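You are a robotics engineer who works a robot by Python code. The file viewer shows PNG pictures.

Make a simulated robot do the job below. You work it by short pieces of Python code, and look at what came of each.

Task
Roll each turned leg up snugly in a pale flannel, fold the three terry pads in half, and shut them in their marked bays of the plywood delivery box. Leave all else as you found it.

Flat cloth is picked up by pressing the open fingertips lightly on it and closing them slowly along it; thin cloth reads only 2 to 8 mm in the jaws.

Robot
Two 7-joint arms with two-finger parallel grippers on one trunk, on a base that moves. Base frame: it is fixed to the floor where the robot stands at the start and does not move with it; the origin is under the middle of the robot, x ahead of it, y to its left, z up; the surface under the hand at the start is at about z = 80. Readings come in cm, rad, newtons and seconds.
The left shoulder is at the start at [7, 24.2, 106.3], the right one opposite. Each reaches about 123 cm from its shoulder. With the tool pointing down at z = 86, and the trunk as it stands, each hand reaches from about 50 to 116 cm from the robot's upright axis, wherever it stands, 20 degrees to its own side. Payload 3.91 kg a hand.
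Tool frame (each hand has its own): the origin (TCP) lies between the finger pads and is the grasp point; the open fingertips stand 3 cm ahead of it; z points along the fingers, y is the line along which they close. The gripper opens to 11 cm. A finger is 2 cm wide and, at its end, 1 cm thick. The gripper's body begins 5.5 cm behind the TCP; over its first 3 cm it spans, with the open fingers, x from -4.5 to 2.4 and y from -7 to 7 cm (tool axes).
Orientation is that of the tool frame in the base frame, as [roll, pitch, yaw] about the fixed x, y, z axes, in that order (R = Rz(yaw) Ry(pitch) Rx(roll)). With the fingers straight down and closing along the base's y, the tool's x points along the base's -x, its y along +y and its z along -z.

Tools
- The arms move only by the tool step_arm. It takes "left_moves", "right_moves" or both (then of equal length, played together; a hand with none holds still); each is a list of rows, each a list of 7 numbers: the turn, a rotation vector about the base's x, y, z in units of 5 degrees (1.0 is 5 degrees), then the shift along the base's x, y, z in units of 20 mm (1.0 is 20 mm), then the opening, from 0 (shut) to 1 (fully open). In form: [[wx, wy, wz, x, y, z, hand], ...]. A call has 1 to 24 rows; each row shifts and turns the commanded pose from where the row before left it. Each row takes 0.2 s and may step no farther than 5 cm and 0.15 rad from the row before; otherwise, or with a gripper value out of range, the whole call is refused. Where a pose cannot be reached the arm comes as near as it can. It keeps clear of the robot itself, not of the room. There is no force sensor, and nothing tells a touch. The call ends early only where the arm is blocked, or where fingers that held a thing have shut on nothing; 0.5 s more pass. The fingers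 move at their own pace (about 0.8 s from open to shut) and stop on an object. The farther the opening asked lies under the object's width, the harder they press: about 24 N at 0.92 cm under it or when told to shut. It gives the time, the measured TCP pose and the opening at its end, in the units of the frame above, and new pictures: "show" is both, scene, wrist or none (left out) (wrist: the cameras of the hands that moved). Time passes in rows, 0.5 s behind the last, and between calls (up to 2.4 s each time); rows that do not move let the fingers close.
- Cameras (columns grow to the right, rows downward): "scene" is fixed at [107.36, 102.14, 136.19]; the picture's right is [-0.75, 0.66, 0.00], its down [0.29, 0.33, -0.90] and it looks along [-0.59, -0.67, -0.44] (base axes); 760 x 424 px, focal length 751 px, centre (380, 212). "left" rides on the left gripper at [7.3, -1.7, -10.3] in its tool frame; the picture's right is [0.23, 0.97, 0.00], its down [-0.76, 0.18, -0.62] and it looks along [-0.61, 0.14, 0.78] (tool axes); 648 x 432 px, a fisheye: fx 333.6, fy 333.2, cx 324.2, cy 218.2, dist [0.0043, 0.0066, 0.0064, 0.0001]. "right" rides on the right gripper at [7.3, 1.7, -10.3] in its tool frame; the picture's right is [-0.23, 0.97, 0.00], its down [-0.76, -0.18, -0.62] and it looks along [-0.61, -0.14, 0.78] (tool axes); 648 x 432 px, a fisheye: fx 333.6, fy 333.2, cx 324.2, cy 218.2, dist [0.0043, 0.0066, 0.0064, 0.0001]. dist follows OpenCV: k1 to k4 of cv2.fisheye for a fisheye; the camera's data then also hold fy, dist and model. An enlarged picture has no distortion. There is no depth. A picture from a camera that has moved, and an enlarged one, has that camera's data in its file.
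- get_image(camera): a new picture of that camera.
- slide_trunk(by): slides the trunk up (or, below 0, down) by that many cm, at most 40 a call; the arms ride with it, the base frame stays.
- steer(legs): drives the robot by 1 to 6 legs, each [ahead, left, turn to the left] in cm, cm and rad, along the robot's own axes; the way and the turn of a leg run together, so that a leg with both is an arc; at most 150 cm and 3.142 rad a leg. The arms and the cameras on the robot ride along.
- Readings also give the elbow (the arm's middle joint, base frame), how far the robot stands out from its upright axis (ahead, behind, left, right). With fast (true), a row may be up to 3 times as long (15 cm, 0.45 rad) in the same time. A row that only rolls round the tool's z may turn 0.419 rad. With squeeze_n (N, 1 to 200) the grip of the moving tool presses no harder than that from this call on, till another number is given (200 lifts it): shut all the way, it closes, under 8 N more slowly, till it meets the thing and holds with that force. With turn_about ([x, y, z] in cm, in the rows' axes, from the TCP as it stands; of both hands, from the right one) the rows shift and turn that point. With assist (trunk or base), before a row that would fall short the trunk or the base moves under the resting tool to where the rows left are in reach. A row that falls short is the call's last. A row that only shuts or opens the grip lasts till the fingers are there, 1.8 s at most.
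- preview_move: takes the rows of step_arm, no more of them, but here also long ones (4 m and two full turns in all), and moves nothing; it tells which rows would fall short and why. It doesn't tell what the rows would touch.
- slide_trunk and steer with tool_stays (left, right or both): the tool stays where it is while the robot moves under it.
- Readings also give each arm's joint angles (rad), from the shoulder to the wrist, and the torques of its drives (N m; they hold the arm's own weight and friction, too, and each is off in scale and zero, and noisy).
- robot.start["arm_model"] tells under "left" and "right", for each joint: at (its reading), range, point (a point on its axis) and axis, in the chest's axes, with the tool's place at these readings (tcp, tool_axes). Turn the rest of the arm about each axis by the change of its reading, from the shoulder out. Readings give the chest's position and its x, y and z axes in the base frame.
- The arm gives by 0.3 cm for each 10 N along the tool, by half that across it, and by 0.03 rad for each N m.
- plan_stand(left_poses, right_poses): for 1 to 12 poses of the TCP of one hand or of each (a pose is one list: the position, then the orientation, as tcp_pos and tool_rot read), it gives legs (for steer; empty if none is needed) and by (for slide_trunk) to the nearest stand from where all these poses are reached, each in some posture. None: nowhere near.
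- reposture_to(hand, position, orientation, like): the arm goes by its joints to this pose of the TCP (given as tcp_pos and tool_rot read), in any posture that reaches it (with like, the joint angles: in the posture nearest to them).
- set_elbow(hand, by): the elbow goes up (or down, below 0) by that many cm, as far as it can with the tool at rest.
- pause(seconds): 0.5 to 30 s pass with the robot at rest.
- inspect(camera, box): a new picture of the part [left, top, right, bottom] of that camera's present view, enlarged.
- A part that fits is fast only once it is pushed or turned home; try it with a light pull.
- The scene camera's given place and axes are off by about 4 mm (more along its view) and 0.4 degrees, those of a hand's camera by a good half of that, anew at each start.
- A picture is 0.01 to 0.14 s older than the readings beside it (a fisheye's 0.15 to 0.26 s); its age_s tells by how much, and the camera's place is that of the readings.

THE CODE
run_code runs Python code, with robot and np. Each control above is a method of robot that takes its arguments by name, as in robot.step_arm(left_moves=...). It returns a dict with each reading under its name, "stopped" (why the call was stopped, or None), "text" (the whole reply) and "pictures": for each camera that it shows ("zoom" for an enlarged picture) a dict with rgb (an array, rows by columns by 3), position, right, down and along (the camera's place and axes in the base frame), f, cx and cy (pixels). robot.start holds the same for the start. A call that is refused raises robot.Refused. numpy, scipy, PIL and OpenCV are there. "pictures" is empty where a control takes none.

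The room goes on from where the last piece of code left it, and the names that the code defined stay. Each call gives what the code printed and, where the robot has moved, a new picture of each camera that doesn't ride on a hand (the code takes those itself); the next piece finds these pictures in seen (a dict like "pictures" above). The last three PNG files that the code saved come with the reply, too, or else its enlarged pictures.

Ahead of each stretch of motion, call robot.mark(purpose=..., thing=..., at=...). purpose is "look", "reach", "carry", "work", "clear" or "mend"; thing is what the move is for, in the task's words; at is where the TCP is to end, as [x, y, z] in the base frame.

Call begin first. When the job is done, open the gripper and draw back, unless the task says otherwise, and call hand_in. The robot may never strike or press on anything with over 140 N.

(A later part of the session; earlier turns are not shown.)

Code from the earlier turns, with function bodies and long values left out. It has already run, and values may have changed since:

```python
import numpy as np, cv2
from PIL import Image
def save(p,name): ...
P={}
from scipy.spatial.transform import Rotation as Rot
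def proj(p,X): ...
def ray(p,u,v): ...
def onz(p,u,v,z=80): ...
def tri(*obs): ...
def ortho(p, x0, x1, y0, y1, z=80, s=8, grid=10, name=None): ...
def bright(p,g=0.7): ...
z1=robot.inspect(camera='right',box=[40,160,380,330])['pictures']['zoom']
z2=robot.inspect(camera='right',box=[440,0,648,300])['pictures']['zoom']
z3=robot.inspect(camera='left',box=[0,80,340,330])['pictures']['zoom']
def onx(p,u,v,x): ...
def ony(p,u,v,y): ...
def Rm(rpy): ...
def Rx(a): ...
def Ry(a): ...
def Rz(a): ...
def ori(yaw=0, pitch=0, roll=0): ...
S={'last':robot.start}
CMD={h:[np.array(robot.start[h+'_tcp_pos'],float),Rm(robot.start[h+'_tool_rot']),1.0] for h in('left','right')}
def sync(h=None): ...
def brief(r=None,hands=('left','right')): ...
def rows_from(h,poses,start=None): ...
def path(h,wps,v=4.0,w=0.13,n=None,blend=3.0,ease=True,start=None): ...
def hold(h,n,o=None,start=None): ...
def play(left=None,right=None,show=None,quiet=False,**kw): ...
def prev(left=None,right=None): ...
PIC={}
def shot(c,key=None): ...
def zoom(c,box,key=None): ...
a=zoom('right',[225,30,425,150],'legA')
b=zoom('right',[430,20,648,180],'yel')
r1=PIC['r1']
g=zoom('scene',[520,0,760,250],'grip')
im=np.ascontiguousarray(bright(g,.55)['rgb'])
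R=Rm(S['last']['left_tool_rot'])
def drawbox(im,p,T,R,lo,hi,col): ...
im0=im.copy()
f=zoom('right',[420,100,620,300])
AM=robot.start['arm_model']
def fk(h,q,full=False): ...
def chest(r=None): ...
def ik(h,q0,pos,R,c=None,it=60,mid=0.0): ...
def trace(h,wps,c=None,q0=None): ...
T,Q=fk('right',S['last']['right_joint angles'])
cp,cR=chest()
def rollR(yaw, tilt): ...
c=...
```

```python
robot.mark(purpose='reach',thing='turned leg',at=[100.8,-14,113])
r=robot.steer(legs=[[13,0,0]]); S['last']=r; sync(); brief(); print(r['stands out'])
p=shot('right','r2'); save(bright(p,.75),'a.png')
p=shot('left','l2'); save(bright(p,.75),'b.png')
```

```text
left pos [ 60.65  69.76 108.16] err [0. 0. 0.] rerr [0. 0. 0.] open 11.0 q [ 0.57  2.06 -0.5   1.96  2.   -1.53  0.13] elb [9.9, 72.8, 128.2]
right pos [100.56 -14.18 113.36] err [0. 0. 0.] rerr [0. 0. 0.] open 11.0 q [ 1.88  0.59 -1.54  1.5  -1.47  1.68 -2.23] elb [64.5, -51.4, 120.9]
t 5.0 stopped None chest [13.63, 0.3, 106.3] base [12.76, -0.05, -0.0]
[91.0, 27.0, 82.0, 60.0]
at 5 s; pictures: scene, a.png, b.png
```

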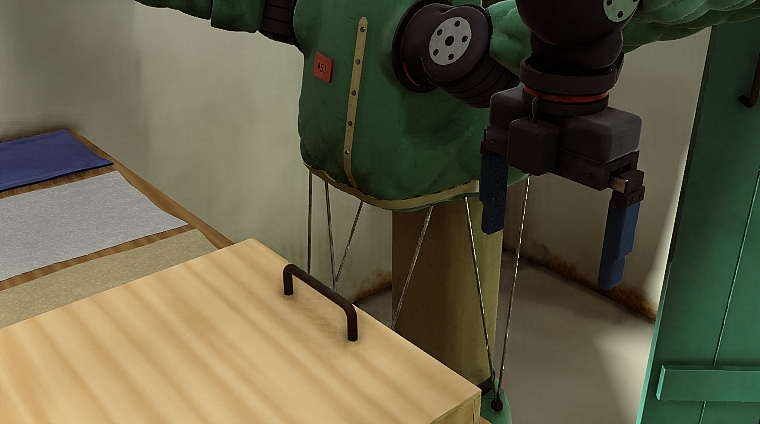

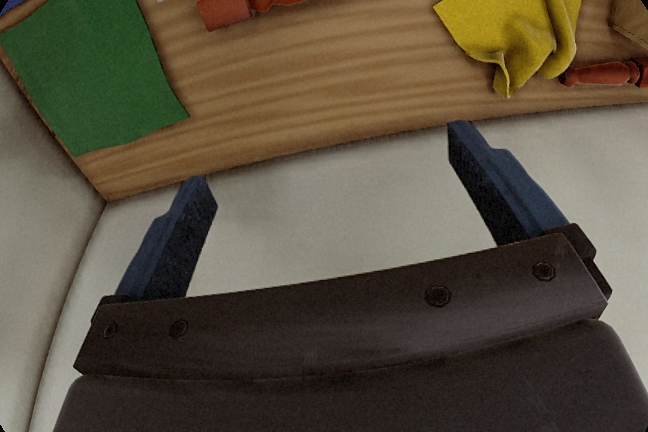

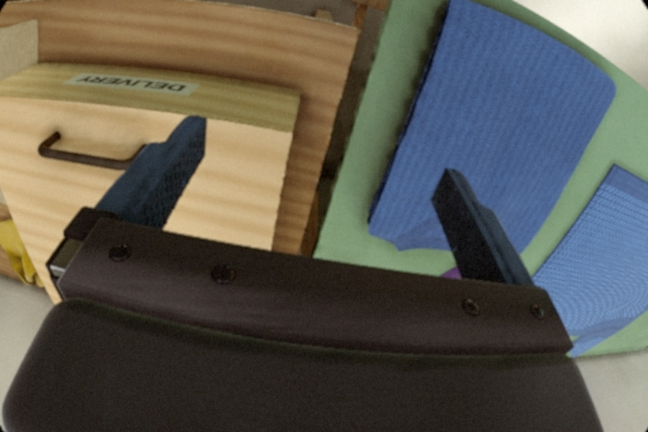

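```python
y2=zoom('right',[425,0,648,130],'yel2'); save(bright(y2,.7),'a.png')
z=zoom('left',[350,0,648,340]); save(bright(z,.7),'b.png')
prA=path('right',[((97.4,-16.5,95),ori(-90),.7)])
prev(right=prA)
plB=path('left',[((113,32,106),ori(-90),.65),((114.8,33,84),rollR(-90,-5),.65)])
prev(left=plB)
```

```text
every row is in reach
left hand would fall short: row 17, 18, 19, 20, 21, 22, 23 (row 17: joint 1, 2 at its end (1 is at the shoulder); short by 2.5 cm and 0.07 rad; another posture of the arm reaches the last pose; with assist the robot looks for a place from which the rows are in reach)
at 5 s; pictures: scene, a.png, b.png
```

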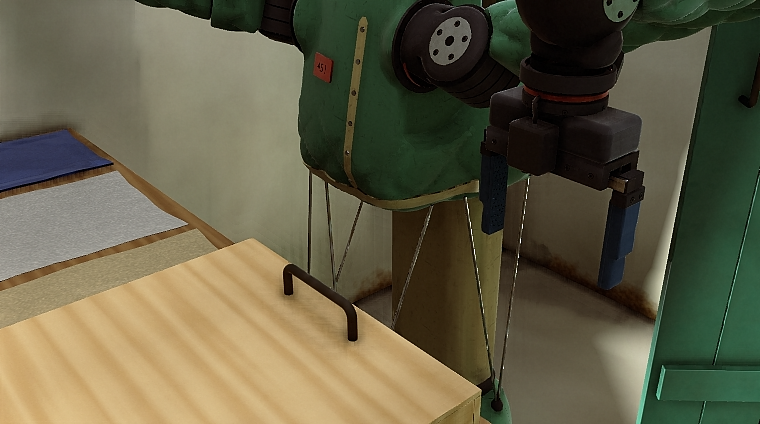

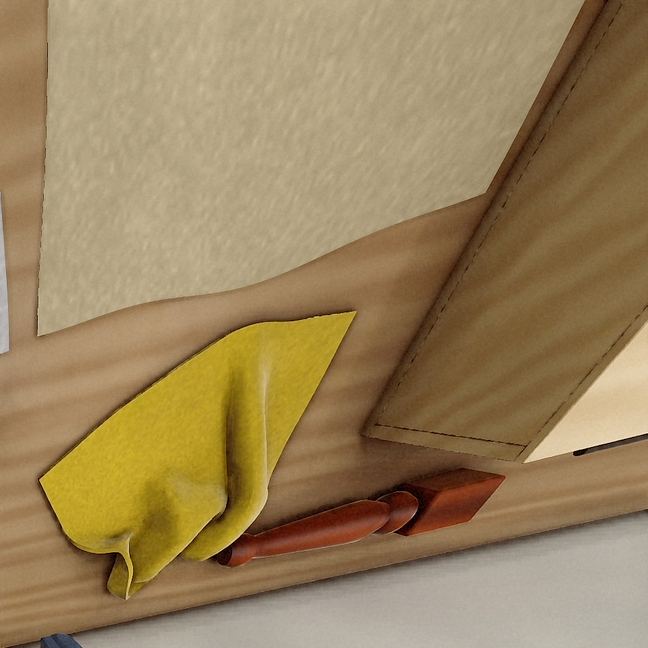

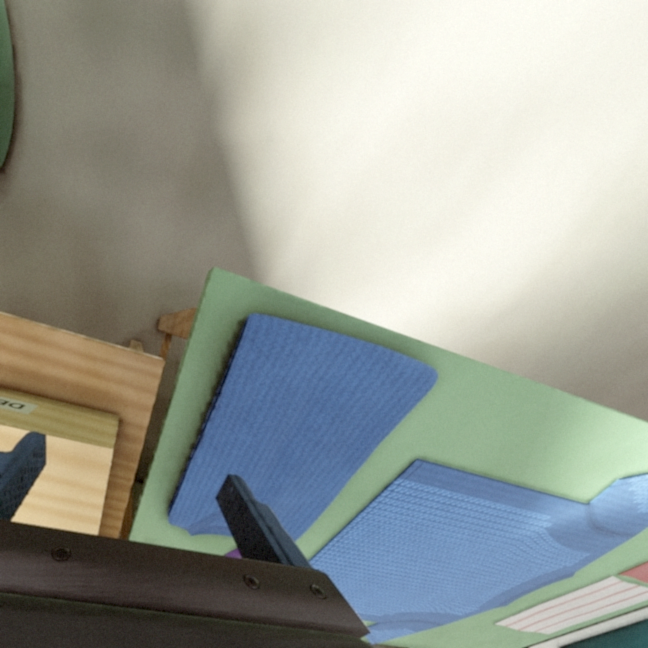

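```python
robot.mark(purpose='reach',thing='turned leg',at=[97.4,-16.5,83.6])
play(right=prA)
p=shot('right','r3'); save(bright(p,.75),'a.png')
ortho(bright(p),80,115,-40,-5,z=82,s=24,grid=5,name='b.png')
```

```text
right pos [ 97.57 -16.51  94.88] err [ 0.17 -0.01 -0.12] rerr [-0.1  0.3  0.2] open 7.79 q [ 1.74  0.66 -1.66  1.6  -1.44  1.58 -0.64] elb [64.2, -54.7, 113.6]
t 8.2 stopped None chest [13.69, 0.28, 106.36] base [12.72, -0.05, 0.002]
at 8 s; pictures: scene, a.png, b.png
```

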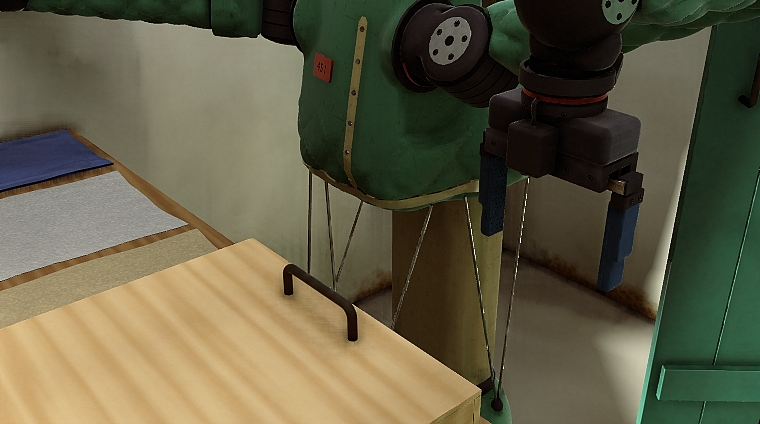

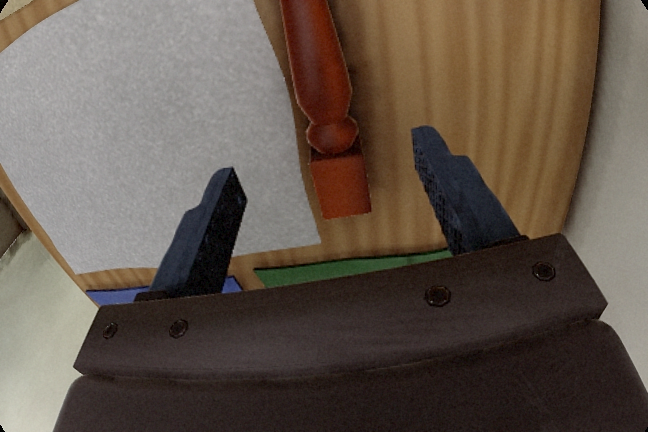

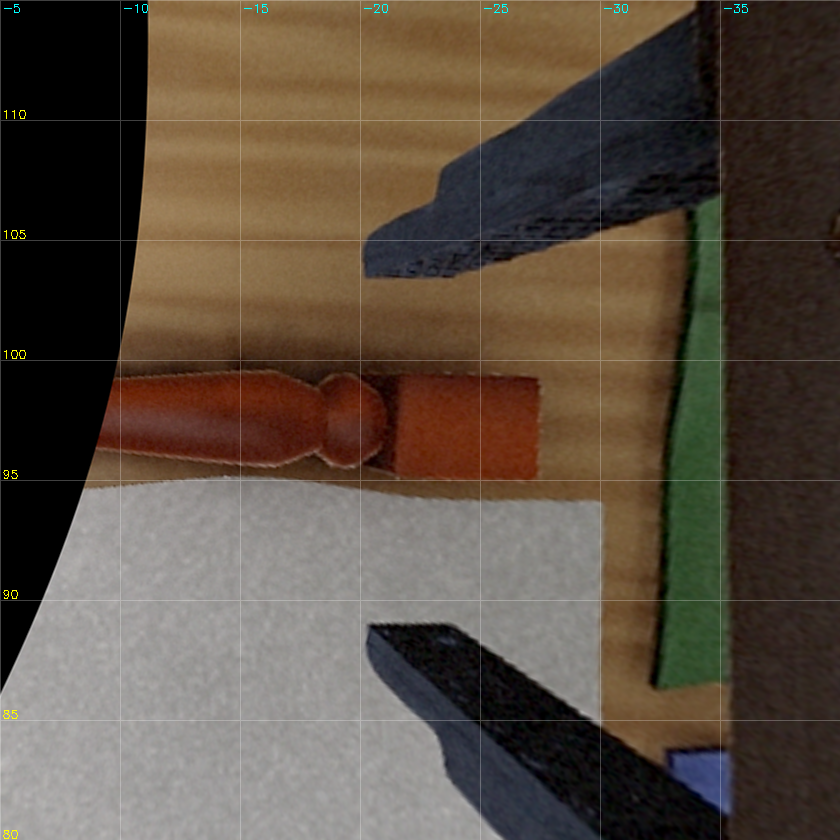

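```python
r3=PIC['r3'];r2=PIC['r2']
z=zoom('right',[230,110,410,290],'z3'); save(bright(z,.7),'a.png')
print('grey far right',tri((r3,321,243),(r1,196,85)))
print('block top corners',tri((r3,324,220),(PIC['legA'],54,357)),tri((r3,371,212),(PIC['legA'],90,439)))
print('green near left',tri((r3,254,269),(r1,160,42)))
print('grey near right',tri((r3,77,274),(z1,99,59)))
ortho(bright(r3),55,100,-40,5,z=80.2,s=18,grid=5,name='b.png')
ortho(bright(P['right']),55,100,-35,35,z=80.2,s=14,grid=5,name='c.png')
```

```text
grey far right (array([ 93.57, -32.46,  79.52]), array([0.07, 0.07]))
block top corners (array([ 95.32, -26.27,  83.57]), array([0.04, 0.04])) (array([ 99.29, -26.37,  83.53]), array([0.08, 0.08]))
green near left (array([ 85.54, -34.01,  80.37]), array([0.1, 0.1]))
grey near right (array([ 58.32, -30.7 ,  80.54]), array([0.09, 0.09]))
at 8 s; pictures: a.png, b.png, c.png
```

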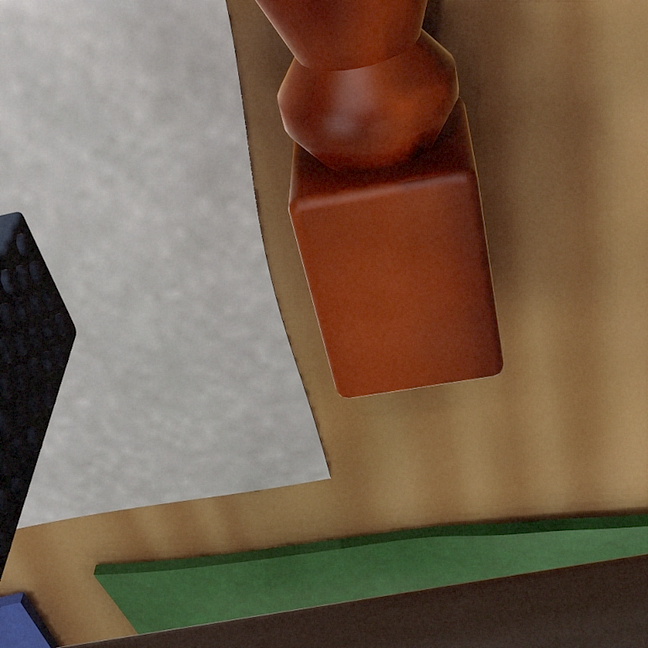

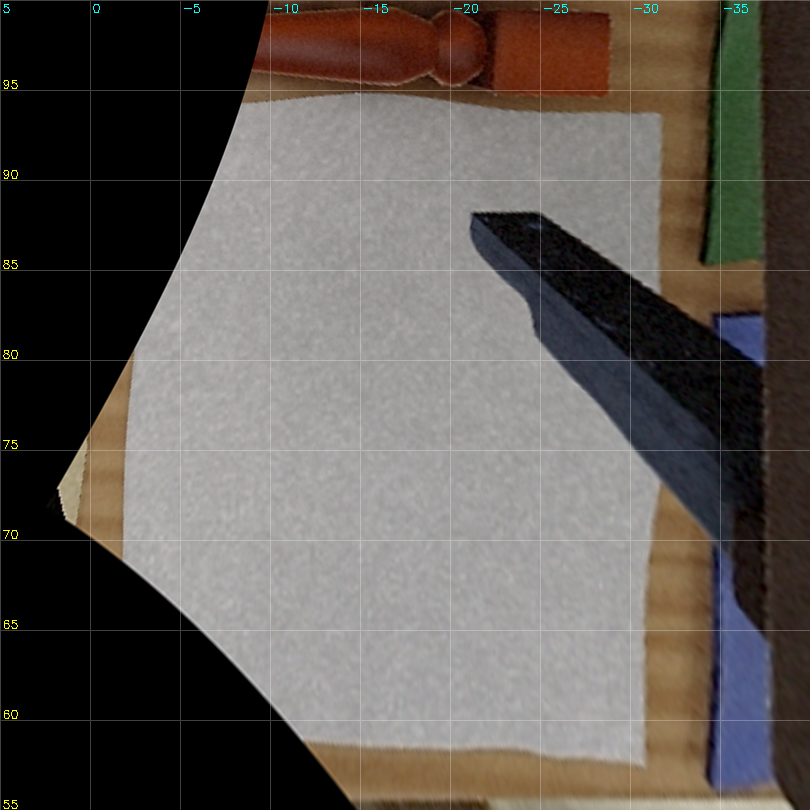

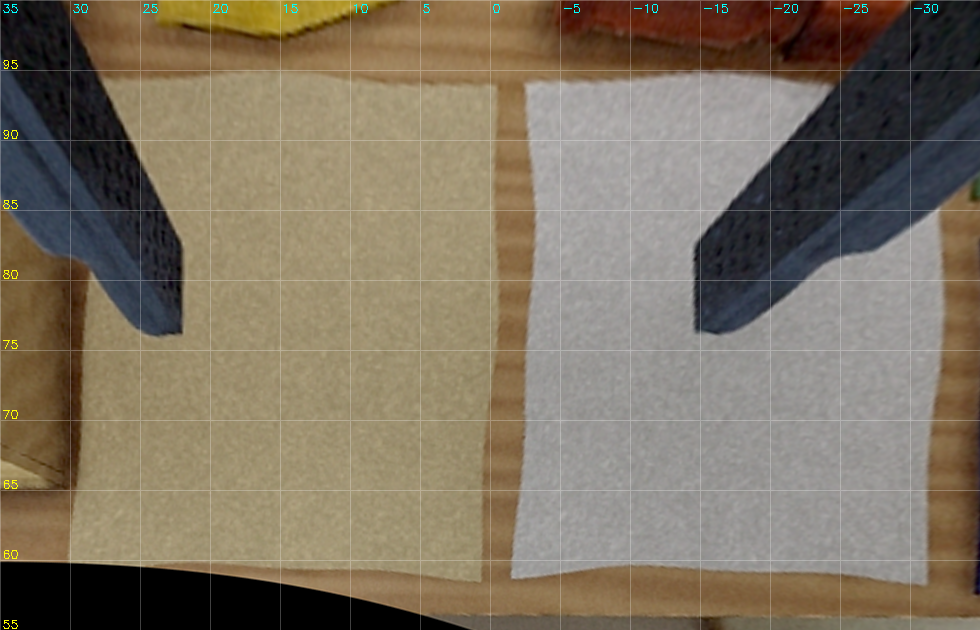

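```python
robot.mark(purpose='reach',thing='turned leg',at=[97.4,-16.2,83.7])
ps=path('right',[((97.4,-16.2,83.7),ori(-90),.58)],v=3)
ps+=hold('right',1,0.0,start=ps[-1])
play(right=ps)
p=shot('right'); save(bright(p,.75),'a.png')
print(S['last']['right_joint torques'])
```

```text
right pos [ 97.6  -16.27  83.61] err [ 0.2  -0.07 -0.09] rerr [-0.1  0.   0.2] open 3.97 q [ 1.63  0.66 -1.71  1.61 -1.53  1.46 -0.63] elb [64.8, -54.6, 108.5]
t 11.0 stopped None chest [13.67, 0.28, 106.23] base [12.72, -0.05, 0.002]
[43.79, -1.29, 21.32, -6.28, 0.24, 0.21, 0.19]
at 11 s; pictures: scene, a.png
```

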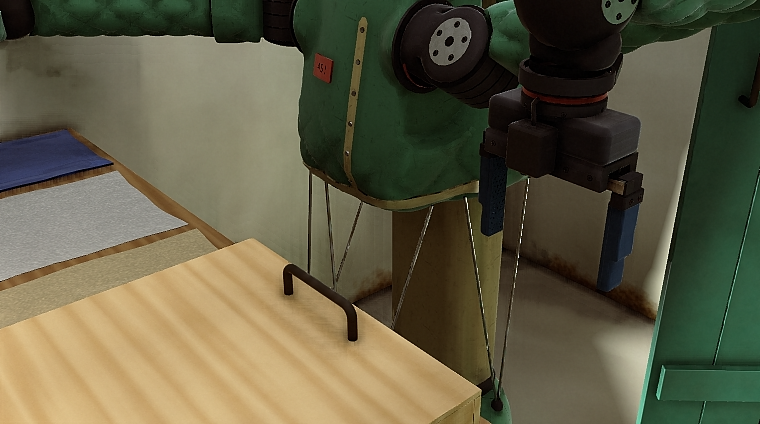

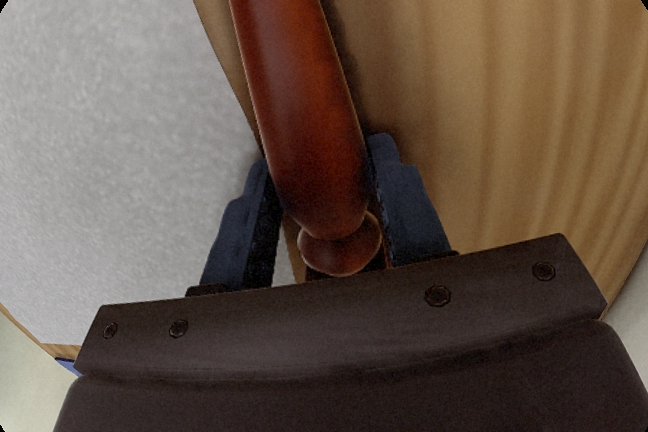

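```python
robot.mark(purpose='carry',thing='turned leg onto the white flannel',at=[79.8,-18.2,83.95])
Rp=ori(-89.5)
ps=path('right',[((96.5,-16.3,88),Rp),((80.5,-18.1,88),Rp),((79.8,-18.2,83.95),Rp)],v=3,blend=2.5)
play(right=ps)
p=shot('right'); save(bright(p,.75),'a.png')
print(S['last']['right_joint torques'])
```

```text
STOPPED time_s: 12.2
left_tcp_pos: [60.78, 69.77, 108.03]
left_tool_rot: [-3.138, -0.005, 3.142]
left_opening: 11.0
left_joint angles: [0.565, 2.056, -0.49, 1.963, 1.995, -1.529, 0.136]
left_joint torques: [8.98, 33.19, 22.85, -6.59, 0.24, -0.02, -0.08]
left_elbow: [10.1, 72.9, 128.1]
right_tcp_pos: [95.07, -16.48, 87.52]
right_tool_rot: [3.14, -0.002, 1.574]
right_opening: 3.97
right_joint angles: [1.669, 0.696, -1.691, 1.686, -1.508, 1.497, -0.592]
right_joint torques: [44.55, 0.11, 23.35, -5.63, 0.47, 0.63, 0.32]
right_elbow: [63.5, -56.2, 110.1]
right joints allow a turn about the tool's z of: [3.491, -2.269]
trunk travel left (down, up): [-50.8, 43.2]
robot x, y, heading: [12.72, -0.04, -0.0]
stands out: [88.0, 27.0, 82.0, 64.0]
chest position: [13.65, 0.34, 106.24]
chest axes: [[1.0, -0.0011, -0.0069], [0.001, 1.0, -0.0033], [0.0069, 0.0033, 1.0]]
stopped in row 4 (right hand): the arm was blocked; the commanded pose is now the measured one
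right pos [ 95.07 -16.48  87.52] err [15.27  1.72  3.57] rerr [ 0.1 -0.1 -0.3] open 3.97 q [ 1.67  0.7  -1.69  1.69 -1.51  1.5  -0.59] elb [63.5, -56.2, 110.1]
t 12.2 stopped stopped in row 4 (right hand): the arm was blocked; the commanded pose is now the measured one chest [13.65, 0.34, 106.24] base [12.72, -0.04, -0.0]
[44.55, 0.11, 23.35, -5.63, 0.47, 0.63, 0.32]
at 12 s; pictures: scene, a.png
```

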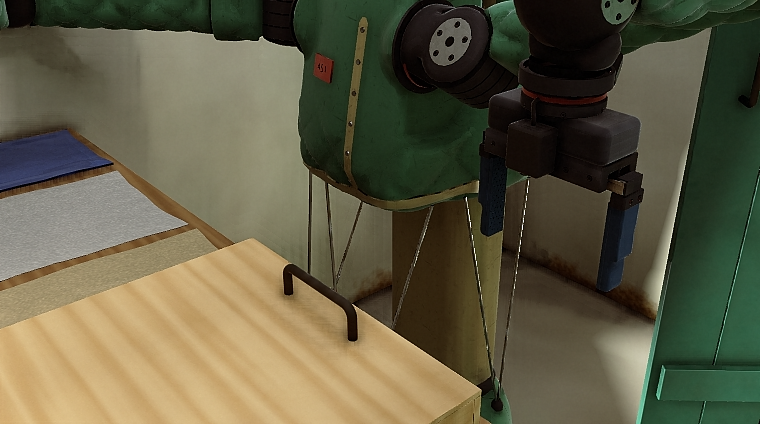

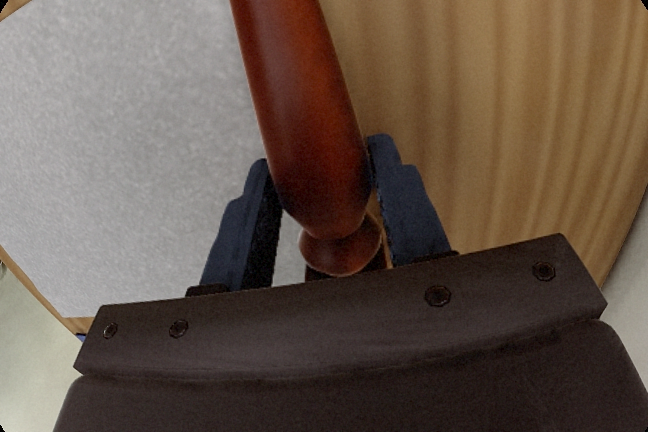

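```python
sync()
sc=P['scene']
print('right wall foot',onz(sc,375,290,0),onz(sc,425,268,0))
print('back wall foot',onz(sc,556,272,0),onz(sc,650,318,0))
print('table right edge',onz(sc,75,131,80),onz(r2,30,110,80),onz(r2,105,203,80))
print('table far edge',onz(r2,300,152,80),onz(r2,600,108,80))
for uv in[(90,235),(60,310),(33,420)]:
    print(uv,ony(r2,*uv,-63),ony(r2,*uv,-64),onx(r2,*uv,123))
print('door edge rays',[np.round(ray(sc,*uv),3) for uv in[(640,420),(700,100)]], onz(sc,640,423,0))
s=shot('scene'); save(bright(s,.6),'a.png')
```

```text
right wall foot [-33.27 -61.05   0.  ] [-56.14 -60.35   0.  ]
back wall foot [-88.87 -28.03   0.  ] [-88.2    9.06   0.  ]
table right edge [ 56.25 -55.93  80.  ] [ 97.76 -63.35  80.  ] [121.8  -63.11  80.  ]
table far edge [122.08 -21.74  80.  ] [122.83  33.29  80.  ]
(90, 235) [121.79 -63.    88.31] [122.39 -64.    87.64] [123.   -65.02  86.96]
(60, 310) [121.83 -63.   104.07] [122.43 -64.   103.71] [123.   -64.95 103.37]
(33, 420) [122.64 -63.   122.37] [123.26 -64.   122.37] [123.   -63.58 122.37]
door edge rays [array([-0.704, -0.323, -0.633]), array([-0.87 , -0.404, -0.283])] [-43.03  33.24   0.  ]
at 12 s; pictures: a.png
```

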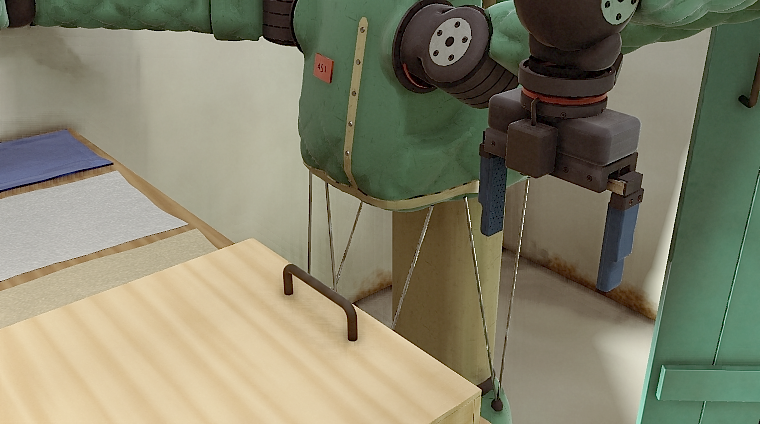

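```python
def elbow_up(h,q,by,c=None):
    cp,cR=c or chest(); T,Q,pts,axs=fk(h,q,True); z0=pts[3][2]; q=np.array(q,float)
    for k in range(400):
        T1,Q1,pts,axs=fk(h,q,True)
        if (pts[3][2]-z0-by)*np.sign(by)>=0: break
        J=np.vstack([np.cross(axs,T1-pts).T/30,axs.T]); n=np.linalg.svd(J)[2][-1]
        dz=fk(h,q+n*1e-3,True)[2][3][2]-pts[3][2]
        q=q+n*.02*np.sign(dz)*np.sign(by); q,_,_=ik(h,q,cp+cR@T,cR@Q,c)
    return q
cp,cR=chest()
seqR=[((79.8,-18,84),rollR(-90,0)),((92,-29,83),ori(0)),((75,-29,86),ori(0,30)),((81,-17,84),rollR(-90,-45)),((75,-17,84),rollR(-90,45)),((81,-17,84),rollR(-90,-45)),((75,-17,84),rollR(-90,45)),((92,3,83),ori(0)),((75,3,86),ori(0,30)),((81,15,84),rollR(-90,-45)),((75,15,84),rollR(-90,45)),((70,-37,83),ori(0)),((70,-56,85),ori(0)),((98,-37,83),ori(0)),((98,-56,85),ori(0))]
for dy,dz,up in[(20,0,0),(20,0,15),(20,10,10)]:
    print('---',dy,dz,up)
    q=np.array(S['last']['right_joint angles'])
    for f in np.linspace(0,1,10):
        c=(cp+f*np.array([0,dy,dz]),cR); q,e,pts=ik('right',q,CMD['right'][0],CMD['right'][1],c)
    print('after shift',np.round(pts[3]))
    if up: q=elbow_up('right',q,up,c)
    trace('right',seqR,c,q)
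```

```text
--- 20 0 0
after shift [ 55. -46. 109.]
right [ 80. -18.  84.] err 0.0 [ 1.66  1.17 -1.74  2.02 -1.58  1.48 -0.72] elbow [ 44. -53. 108.]
right [ 92 -29  83] err 0.0 [ 1.64  1.11 -1.74  1.64 -1.55  1.46 -2.61] elbow [ 47. -51. 107.]
right [ 75 -29  86] err 0.0 [ 1.64  1.54 -1.72  2.24 -1.99  1.12 -2.34] elbow [ 25. -58. 106.]
right [ 81 -17  84] err 0.0 [ 1.65  0.93 -1.84  1.65 -1.03  1.96 -0.82] elbow [ 55. -46. 108.]
right [ 75 -17  84] err 0.0 [ 1.45  1.4  -1.67  2.41 -2.49  1.09 -0.32] elbow [ 32. -57. 104.]
right [ 81 -17  84] err 0.0 [ 1.62  0.94 -1.8   1.65 -1.04  1.97 -0.81] elbow [ 55. -46. 107.]
right [ 75 -17  84] err 0.0 [ 1.36  1.4  -1.57  2.41 -2.49  1.1  -0.34] elbow [ 32. -57. 104.]
right [92  3 83] err 0.0 [ 1.59  0.72 -1.68  1.75 -1.57  1.48 -2.12] elbow [ 63. -37. 107.]
right [75  3 86] err 0.0 [ 1.63  0.93 -1.73  2.37 -2.15  1.41 -1.64] elbow [ 55. -46. 108.]
right [81 15 84] err 0.0 [ 1.51  0.51 -1.66  1.61 -0.92  1.81 -0.42] elbow [ 69. -28. 103.]
right [75 15 84] err 0.0 [ 1.63  0.64 -1.85  2.36 -2.48  1.53  0.25] elbow [ 65. -34. 108.]
right [ 70 -37  83] err 0.0 [ 2.02  1.54 -2.11  2.06 -1.61  1.48 -2.63] elbow [ 25. -58. 107.]
right [ 70 -56  85] err 0.0 [ 1.99  1.64 -2.01  1.76 -1.6   1.56 -2.98] elbow [ 20. -59. 105.]
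right [ 98 -37  83] err 0.0 [ 1.82  1.02 -2.03  1.39 -1.4   1.35 -2.82] elbow [ 50. -49. 112.]
right [ 98 -56  85] err 0.1 [ 1.54  1.09 -1.57  1.06 -1.57  1.54 -2.98] elbow [ 48. -51. 105.]
--- 20 0 15
after shift [ 55. -46. 109.]
right [ 80. -18.  84.] err 0.0 [ 2.21  1.02 -2.44  2.02 -1.4   1.17 -0.75] elbow [ 46. -49. 122.]
right [ 92 -29  83] err 0.0 [ 2.08  0.99 -2.37  1.64 -1.31  1.2  -2.65] elbow [ 49. -48. 119.]
right [ 75 -29  86] err 0.0 [ 2.32  1.53 -2.42  2.24 -1.99  1.09 -2.33] elbow [ 25. -58. 107.]
right [ 81 -17  84] err 0.0 [ 2.01  0.79 -2.4   1.65 -0.82  1.72 -1.01] elbow [ 57. -41. 121.]
right [ 75 -17  84] err 0.0 [ 2.16  1.32 -2.45  2.41 -2.52  0.99 -0.16] elbow [ 34. -56. 113.]
right [ 81 -17  84] err 0.0 [ 2.03  0.78 -2.43  1.65 -0.8   1.71 -1.02] elbow [ 57. -41. 121.]
right [ 75 -17  84] err 0.0 [ 2.19  1.32 -2.47  2.41 -2.52  0.98 -0.15] elbow [ 35. -56. 113.]
right [92  3 83] err 0.0 [ 2.09  0.51 -2.41  1.75 -1.14  0.99 -2.23] elbow [ 63. -29. 128.]
right [75  3 86] err 0.0 [ 2.3   0.63 -2.51  2.37 -2.1   0.9  -1.3 ] elbow [ 55. -34. 134.]
right [81 15 84] err 0.0 [ 2.02  0.27 -2.42  1.61 -0.42  1.45 -0.86] elbow [ 69. -16. 127.]
right [75 15 84] err 0.0 [ 2.3   0.18 -2.54  2.36 -2.42  1.    0.9 ] elbow [ 62. -12. 140.]
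right [ 70 -37  83] err 0.0 [ 2.44  1.53 -2.55  2.06 -1.59  1.46 -2.62] elbow [ 25. -58. 108.]
right [ 70 -56  85] err 0.0 [ 2.43  1.67 -2.4   1.76 -1.64  1.61 -2.98] elbow [ 20. -58. 102.]
right [ 98 -37  83] err 0.0 [ 2.03  0.93 -2.41  1.39 -1.2   1.19 -2.87] elbow [ 52. -46. 119.]
right [ 98 -56  85] err 0.1 [ 1.54  1.09 -1.57  1.06 -1.57  1.54 -2.98] elbow [ 48. -51. 105.]
--- 20 10 10
after shift [ 55. -45. 116.]
right [ 80. -18.  84.] err 0.0 [ 1.94  1.06 -2.3   1.99 -1.57  1.13 -0.7 ] elbow [ 48. -50. 124.]
right [ 92 -29  83] err 0.0 [ 1.85  1.   -2.24  1.61 -1.43  1.13 -2.62] elbow [ 51. -48. 123.]
right [ 75 -29  86] err 0.0 [ 1.98  1.49 -2.3   2.21 -2.17  0.93 -2.22] elbow [ 27. -58. 117.]
right [ 81 -17  84] err 0.0 [ 1.77  0.82 -2.23  1.6  -0.96  1.7  -0.98] elbow [ 58. -42. 122.]
right [ 75 -17  84] err 0.0 [ 1.76  1.31 -2.25  2.34 -2.76  0.96 -0.05] elbow [ 37. -56. 117.]
right [ 81 -17  84] err 0.0 [ 1.8   0.8  -2.29  1.6  -0.94  1.67 -0.99] elbow [ 59. -41. 123.]
right [ 75 -17  84] err 0.0 [ 1.82  1.29 -2.32  2.34 -2.77  0.95 -0.03] elbow [ 37. -56. 118.]
right [92  3 83] err 0.0 [ 1.95  0.5  -2.4   1.71 -1.27  0.92 -2.18] elbow [ 66. -28. 132.]
right [75  3 86] err 0.0 [ 2.07  0.63 -2.5   2.33 -2.34  0.96 -1.18] elbow [ 61. -34. 135.]
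right [81 15 84] err 0.0 [ 1.83  0.3  -2.35  1.56 -0.57  1.41 -0.81] elbow [ 71. -18. 127.]
right [75 15 84] err 0.0 [ 2.05  0.2  -2.54  2.29 -2.57  1.14  0.92] elbow [ 69. -13. 138.]
right [ 70 -37  83] err 0.0 [ 2.22  1.47 -2.55  2.03 -1.67  1.25 -2.6 ] elbow [ 28. -58. 118.]
right [ 70 -56  85] err 0.0 [ 2.3   1.64 -2.49  1.74 -1.65  1.39 -2.98] elbow [ 21. -58. 113.]
right [ 98 -37  83] err 0.0 [ 1.93  0.88 -2.47  1.35 -1.17  1.04 -2.89] elbow [ 55. -45. 126.]
right [ 98 -56  85] err 0.1 [ 1.41  1.07 -1.56  1.02 -1.57  1.42 -2.98] elbow [ 49. -50. 112.]
at 12 s; pictures: none, as the robot has not moved
```

```python
robot.mark(purpose='mend',thing='elbow clear of the side wall, holding the turned leg',at=[95.1,-16.5,87.5])
r=robot.steer(legs=[[0,29,0]],tool_stays='right'); S['last']=r; sync(); brief(); print(r['stands out'])
p=shot('right'); save(bright(p,.75),'a.png')
p=shot('left','l3'); save(bright(p,.75),'b.png')
```

```text
left pos [ 60.84  98.28 108.09] err [0. 0. 0.] rerr [0. 0. 0.] open 11.0 q [ 0.56  2.06 -0.49  1.96  2.   -1.53  0.13] elb [10.2, 101.5, 127.9]
right pos [ 95.06 -16.93  87.54] err [0. 0. 0.] rerr [0. 0. 0.] open 3.97 q [ 1.67  1.04 -1.69  1.61 -1.52  1.52 -1.01] elb [50.2, -40.6, 108.8]
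t 18.3 stopped None chest [13.65, 28.68, 106.08] base [12.58, 28.89, -0.003]
[88.0, 27.0, 82.0, 78.0]
at 18 s; pictures: scene, a.png, b.png
```

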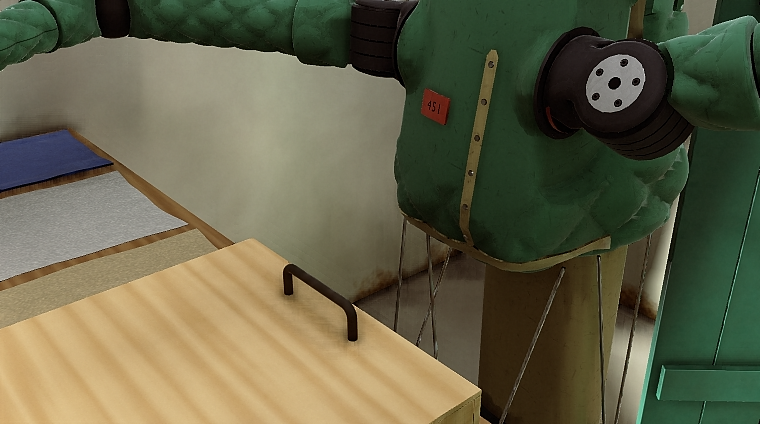

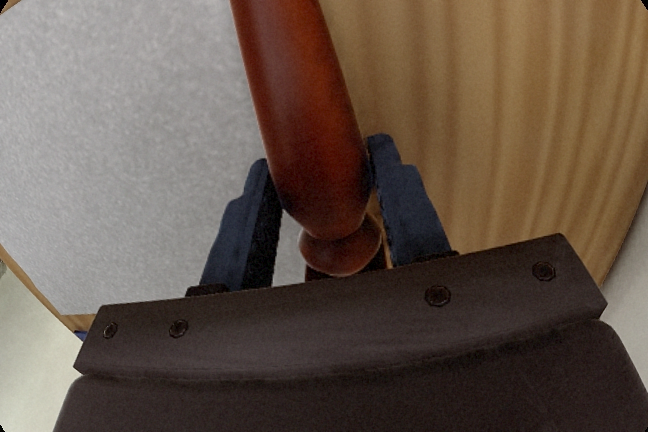

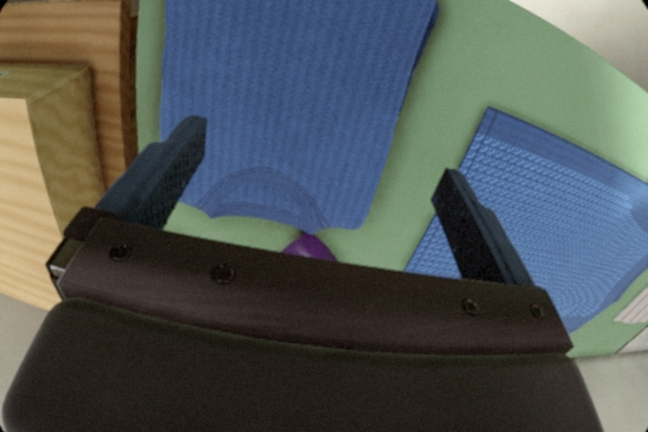

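```python
robot.mark(purpose='carry',thing='turned leg onto the white flannel',at=[79.7,-18.1,83.95])
ps=path('right',[((80.5,-18.1,87.5),Rp),((79.7,-18.1,83.95),Rp)],v=3,blend=2.5)
play(right=ps)
p=shot('right'); save(bright(p,.75),'a.png')
print(S['last']['right_joint torques'])
```

```text
right pos [ 79.76 -18.07  83.93] err [ 0.06  0.03 -0.02] rerr [ 0.1 -0.   0.2] open 3.97 q [ 1.64  1.29 -1.71  1.98 -1.58  1.49 -0.9 ] elb [38.2, -46.7, 106.9]
t 20.9 stopped None chest [13.53, 28.62, 106.04] base [12.58, 28.88, -0.003]
[26.2, -3.38, 20.64, -4.01, 0.0, 0.48, 0.54]
at 21 s; pictures: scene, a.png
```

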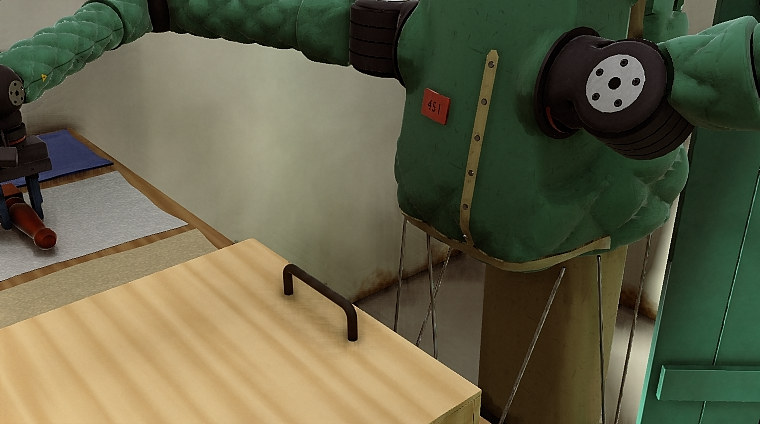

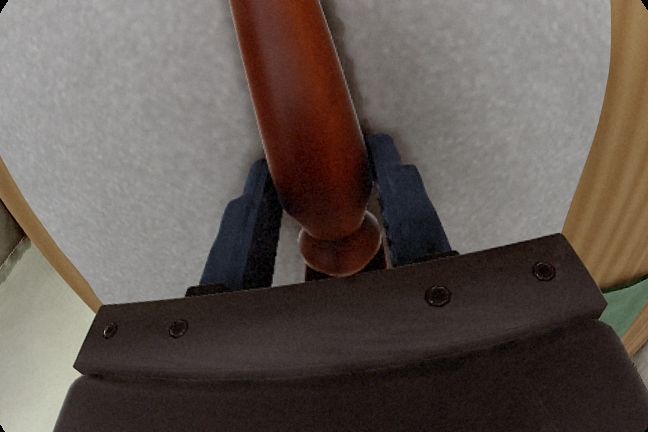

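```python
for yw in (0,-180):
    trace('right',[((80,-18,92),ori(-90)),((92,-29,90),ori(yw*.99)),((92,-29,83),ori(yw*.99)),((75,-29,86),Ry(-30)@ori(yw*.99))])
ql,e,pts=ik('left',[1.8,0.6,-1.6,1.4,1.6,-1.6,-0.7],(108,33,106),ori(-90)); print(np.round(ql,2),e,np.round(pts[3]))
q0=np.array(S['last']['left_joint angles']); cp,cR=chest()
for f in np.linspace(0,1,9):
    T,Q,pts,_=fk('left',q0+f*(ql-q0),True); print(np.round(cp+cR@T),np.round(cp+cR@pts[3]),np.round(Q[:,2],2))
trace('left',[((114.8,33,84),rollR(-90,-3)),((114.8,33,104),rollR(-90,0)),((80,16,100),rollR(-90,0)),((80,16,84),rollR(-90,0)),((92,-6,83),ori(0)),((75,-6,86),ori(0,30)),((92,22,83),ori(0)),((75,22,86),ori(0,30)),((81,15,84),rollR(-90,-45)),((75,15,84),rollR(-90,45))],q0=ql)
```

```text
right [ 80 -18  92] err 0.0 [ 1.72  1.27 -1.66  1.96 -1.51  1.62 -0.89] elbow [ 39. -47. 109.]
right [ 92 -29  90] err 0.0 [ 1.68  1.16 -1.66  1.55 -1.53  1.58 -2.76] elbow [ 44. -44. 108.]
right [ 92 -29  83] err 0.0 [ 1.6   1.16 -1.69  1.55 -1.56  1.48 -2.76] elbow [ 45. -44. 106.]
right [ 75 -29  86] err 0.0 [ 1.6   1.63 -1.67  2.14 -1.9   1.07 -2.55] elbow [ 20. -50. 105.]
right [ 80 -18  92] err 0.0 [ 1.72  1.27 -1.66  1.96 -1.51  1.62 -0.89] elbow [ 39. -47. 109.]
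right [ 92 -29  90] err 0.0 [ 1.7   1.16 -1.68  1.55 -1.52  1.58  0.35] elbow [ 44. -44. 109.]
right [ 92 -29  83] err 0.0 [ 1.62  1.16 -1.72  1.55 -1.55  1.48  0.35] elbow [ 45. -44. 107.]
right [ 75 -29  86] err 0.0 [ 1.62  1.63 -1.7   2.14 -1.9   1.07  0.56] elbow [ 20. -50. 105.]
[ 1.79  0.32 -1.58  1.12  1.73 -1.71 -0.77] 0.00015166525569475635 [ 71.  66. 117.]
[ 60.  98. 109.] [ 10. 101. 128.] [ 0.01  0.   -1.  ]
[ 65.  99. 102.] [ 14. 105. 118.] [ 0.05 -0.17 -0.98]
[72. 97. 96.] [ 22. 107. 109.] [ 0.05 -0.31 -0.95]
[81. 91. 91.] [ 31. 105. 102.] [ 0.02 -0.4  -0.92]
[90. 82. 89.] [ 42. 101.  99.] [-0.03 -0.43 -0.9 ]
[97. 71. 90.] [ 53.  95. 100.] [-0.08 -0.41 -0.91]
[103.  58.  94.] [ 62.  87. 104.] [-0.11 -0.32 -0.94]
[107.  45.  99.] [ 68.  77. 110.] [-0.08 -0.18 -0.98]
[108.  33. 106.] [ 71.  66. 117.] [ 0.01  0.   -1.  ]
left [115.  33.  84.] err 0.0 [ 1.57  0.21 -1.65  0.84  1.66 -1.55 -0.93] elbow [ 74.  60. 106.]
left [115.  33. 104.] err 0.0 [ 1.76  0.2  -1.6   0.82  1.7  -1.7  -0.94] elbow [ 73.  59. 116.]
left [ 80  16 100] err 0.0 [ 1.77  0.31 -1.56  1.78  1.77 -1.6  -0.1 ] elbow [ 71.  65. 117.]
left [80 16 84] err 0.0 [ 1.62  0.31 -1.68  1.8   1.59 -1.46 -0.08] elbow [ 72.  65. 108.]
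left [92 -6 83] err 0.0 [ 1.58 -0.16 -1.68  1.09  1.64 -1.47  1.25] elbow [ 73.  40. 107.]
left [75 -6 86] err 0.0 [ 1.78 -0.13 -1.82  1.7   1.24 -1.41  1.9 ] elbow [ 72.  42. 117.]
left [92 22 83] err 0.0 [ 1.67  0.34 -1.78  1.58  1.66 -1.39  1.23] elbow [ 72.  67. 111.]
left [75 22 86] err 0.0 [ 1.81  0.39 -1.89  2.18  1.11 -1.38  1.88] elbow [ 70.  69. 118.]
left [81 15 84] err 0.0 [ 1.5   0.21 -1.64  1.42  2.26 -1.75 -0.33] elbow [ 73.  60. 102.]
left [75 15 84] err 0.0 [ 1.8   0.2  -1.96  2.14  0.85 -1.49  0.51] elbow [ 72.  60. 117.]
at 21 s; pictures: none, as the robot has not moved
```

```python
robot.mark(purpose='clear',thing='turned leg on the white flannel',at=[90,-27,92])
ps=hold('right',2,.55)
ps+=path('right',[((80,-18.3,90),ori(-95),.55),((90,-27,93),ori(-179.9),.4)],start=ps[-1])
play(right=ps)
p=shot('right','r4'); save(bright(p,.75),'a.png')
ql,e,pts=ik('left',[2.1,0.3,-2.15,1.3,1.3,-1.3,-0.6],(102,37,108),ori(-90)); print(np.round(ql,2),e,np.round(pts[3]))
robot.mark(purpose='reach',thing='second turned leg',at=[102,37,108])
try:
    r=robot.reposture_to(hand='left',position=[102,37,108],orientation=[float(x) for x in Rot.from_matrix(ori(-90)).as_euler('xyz')],like=[float(x) for x in ql])
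    S['last']=r; sync('left'); brief()
except robot.Refused as ex: print('refused',ex)
p=shot('left','l4'); save(bright(p,.75),'b.png')
```

```text
right pos [ 90.04 -26.99  92.99] err [ 0.04  0.01 -0.01] rerr [-0.3 -0.   0. ] open 4.45 q [ 1.74  1.2  -1.67  1.64 -1.51  1.62  0.44] elb [42.7, -44.8, 109.6]
t 24.8 stopped None chest [13.58, 28.61, 105.95] base [12.58, 28.88, -0.003]
[ 2.01  0.44 -1.9   1.34  1.99 -1.54 -0.73] 0.0001939101886504149 [ 66.  72. 127.]
left pos [102.02  37.   108.03] err [0. 0. 0.] rerr [0. 0. 0.] open 11.0 q [ 2.02  0.45 -1.87  1.38  1.98 -1.56 -0.7 ] elb [65.8, 73.1, 126.9]
right pos [ 90.04 -27.08  92.87] err [ 0.04 -0.08 -0.13] rerr [-0.3 -0.   0.1] open 4.45 q [ 1.75  1.2  -1.68  1.66 -1.51  1.62  0.44] elb [42.4, -44.9, 109.8]
t 33.0 stopped None chest [14.03, 28.24, 106.01] base [12.58, 28.88, -0.003]
at 33 s; pictures: scene, a.png, b.png
```

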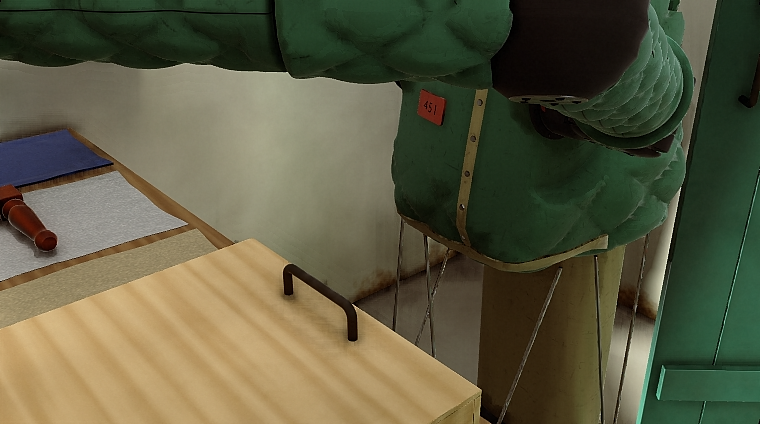

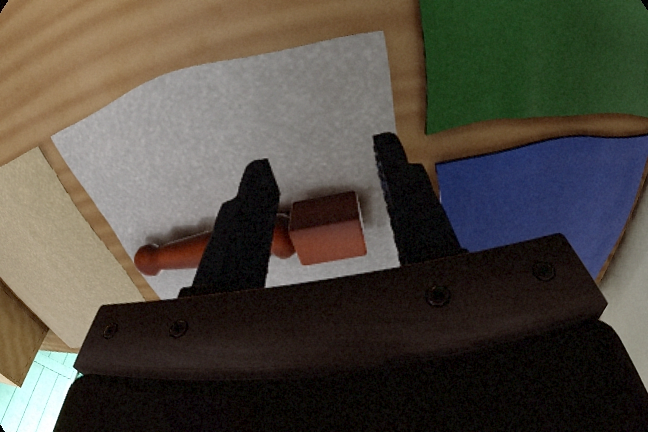

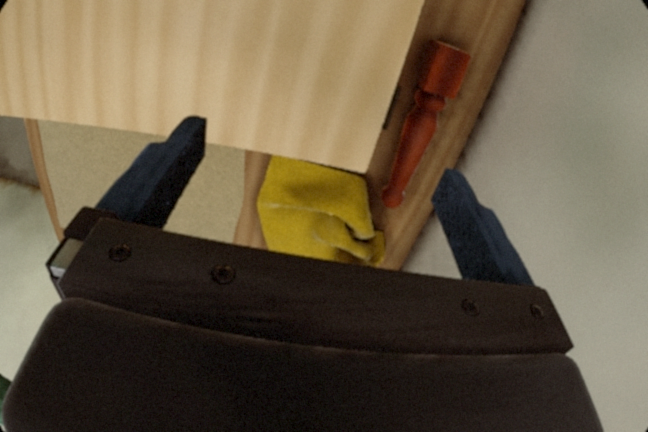

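```python
l4=PIC['l4']
z=zoom('left',[330,0,550,220],'zB'); save(bright(z,.7),'a.png')
ortho(bright(l4),95,128,10,60,z=82,s=18,grid=5,name='b.png')
ortho(bright(PIC['r4'],.6),70,105,-45,5,z=80.2,s=18,grid=5,name='c.png')
```

```text
at 33 s; pictures: a.png, b.png, c.png
```

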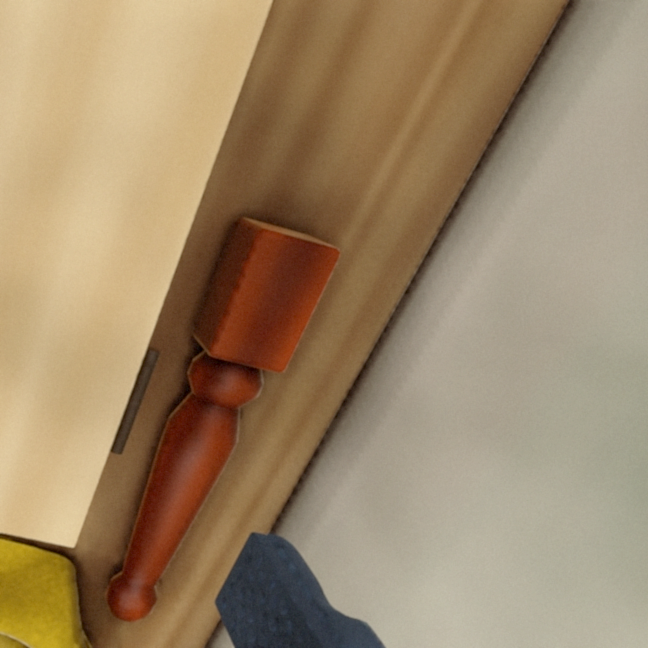

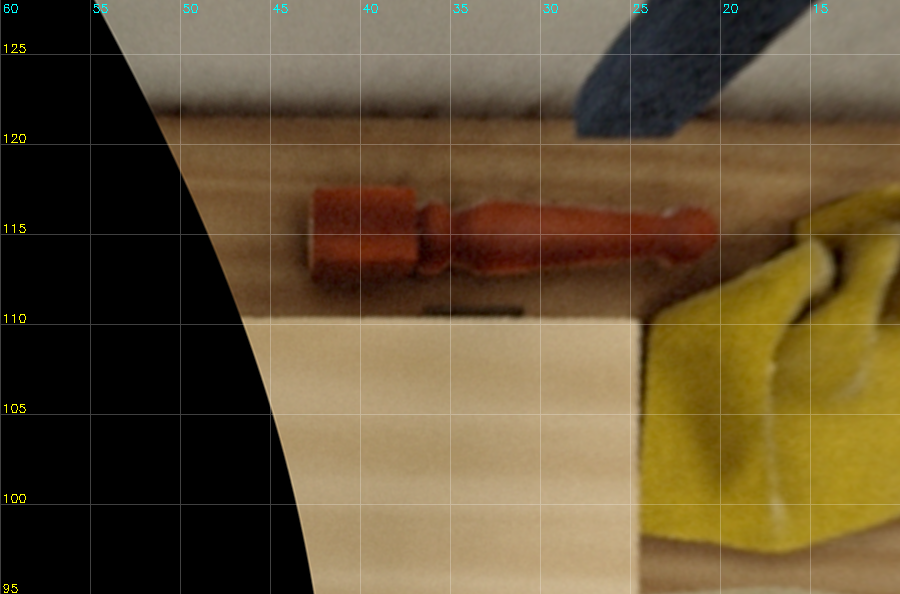

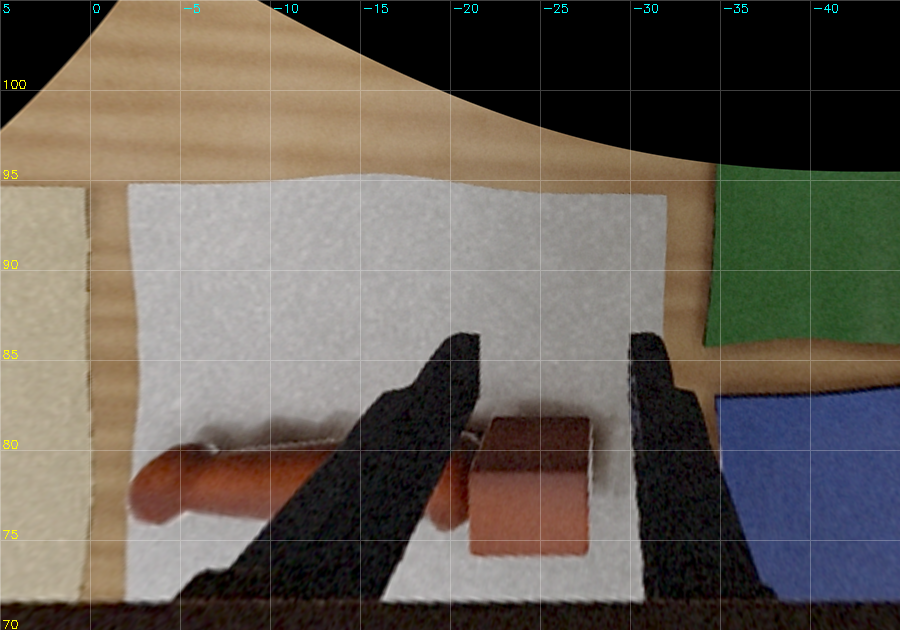

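```python
zB=PIC['zB']
print('box corner',onz(zB,75,547,92.3),onz(zB,270,5,92.3),'hinge',onz(zB,122,454,92.3),onz(zB,158,351,92.3))
print('wall foot',onz(zB,272,530,80),onz(zB,570,3,80))
print('block top',[onz(zB,*uv,84) for uv in[(262,229),(340,249),(286,373),(212,355)]])
print('ball',onz(zB,131,596,81.8),'belly',onz(zB,203,428,81.95))
print('tri block corner',tri((zB,340,249),(PIC['yel2'],505,475)),tri((zB,75,547),(PIC['yel2'],523,462)))
T=np.array(S['last']['left_tcp_pos']);R=Rm(S['last']['left_tool_rot'])
def intool(p,u,v,ax,val,T,R):
    o=R.T@(p['position']-T); d=R.T@ray(p,u,v); t=(val-o[ax])/d[ax]; return np.round(o+t*d,2)
for uv in[(100,218),(545,287),(62,296),(573,347),(3,420),(600,420)]: print(uv,intool(l4,*uv,0,2.0,T,R),intool(l4,*uv,0,2.4,T,R))
```

```text
box corner [107.59  30.11  92.3 ] [107.57  48.02  92.3 ] hinge [108.11  34.62  92.3 ] [108.02  38.63  92.3 ]
wall foot [122.69  27.5   80.  ] [122.87  52.66  80.  ]
block top [array([112.9 ,  42.61,  84.  ]), array([116.59,  42.7 ,  84.  ]), array([116.89,  37.32,  84.  ]), array([113.02,  37.27,  84.  ])]
ball [115.1   21.77  81.8 ] belly [114.92  33.22  81.95]
tri block corner (array([114.25,  42.85,  84.46]), array([1.93, 1.93])) (array([107.21,  30.42,  92.74]), array([0.26, 0.26]))
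(100, 218) [ 2.   -5.81 -5.08] [ 2.4  -5.49 -5.48]
(545, 287) [ 2.    6.55 -4.94] [ 2.4   5.93 -5.35]
(62, 296) [ 2.   -5.51 -7.39] [ 2.4  -5.21 -7.61]
(573, 347) [ 2.    6.48 -7.13] [ 2.4   5.86 -7.37]
(3, 420) [ 2.   -5.45 -9.98] [  2.4   -5.15 -10.  ]
(600, 420) [ 2.    6.33 -9.29] [ 2.4   5.72 -9.37]
at 33 s; pictures: none, as the robot has not moved
```

```python
robot.mark(purpose='reach',thing='second turned leg',at=[114.95,32.3,83.8])
RB=ori(-89.3)
ps=path('left',[((114.95,32.3,101),RB,.58),((114.95,32.3,96.5),RB,.58)],v=3.5,blend=2)
prev(left=ps+path('left',[((114.95,32.3,83.8),RB,.58)],start=ps[-1]))
play(left=ps)
p=shot('left','l5'); save(bright(p,.75),'a.png')
ortho(bright(p),100,128,15,50,z=82,s=22,grid=5,name='b.png')
```

```text
every row is in reach
left pos [114.86  32.31  96.44] err [-0.09  0.01 -0.06] rerr [ 0.1 -0.3 -0.4] open 6.51 q [ 1.83  0.22 -1.9   0.94  1.93 -1.49 -0.9 ] elb [72.2, 60.9, 118.6]
t 34.9 stopped None chest [14.1, 28.18, 106.09] base [12.58, 28.88, -0.003]
at 35 s; pictures: scene, a.png, b.png
```

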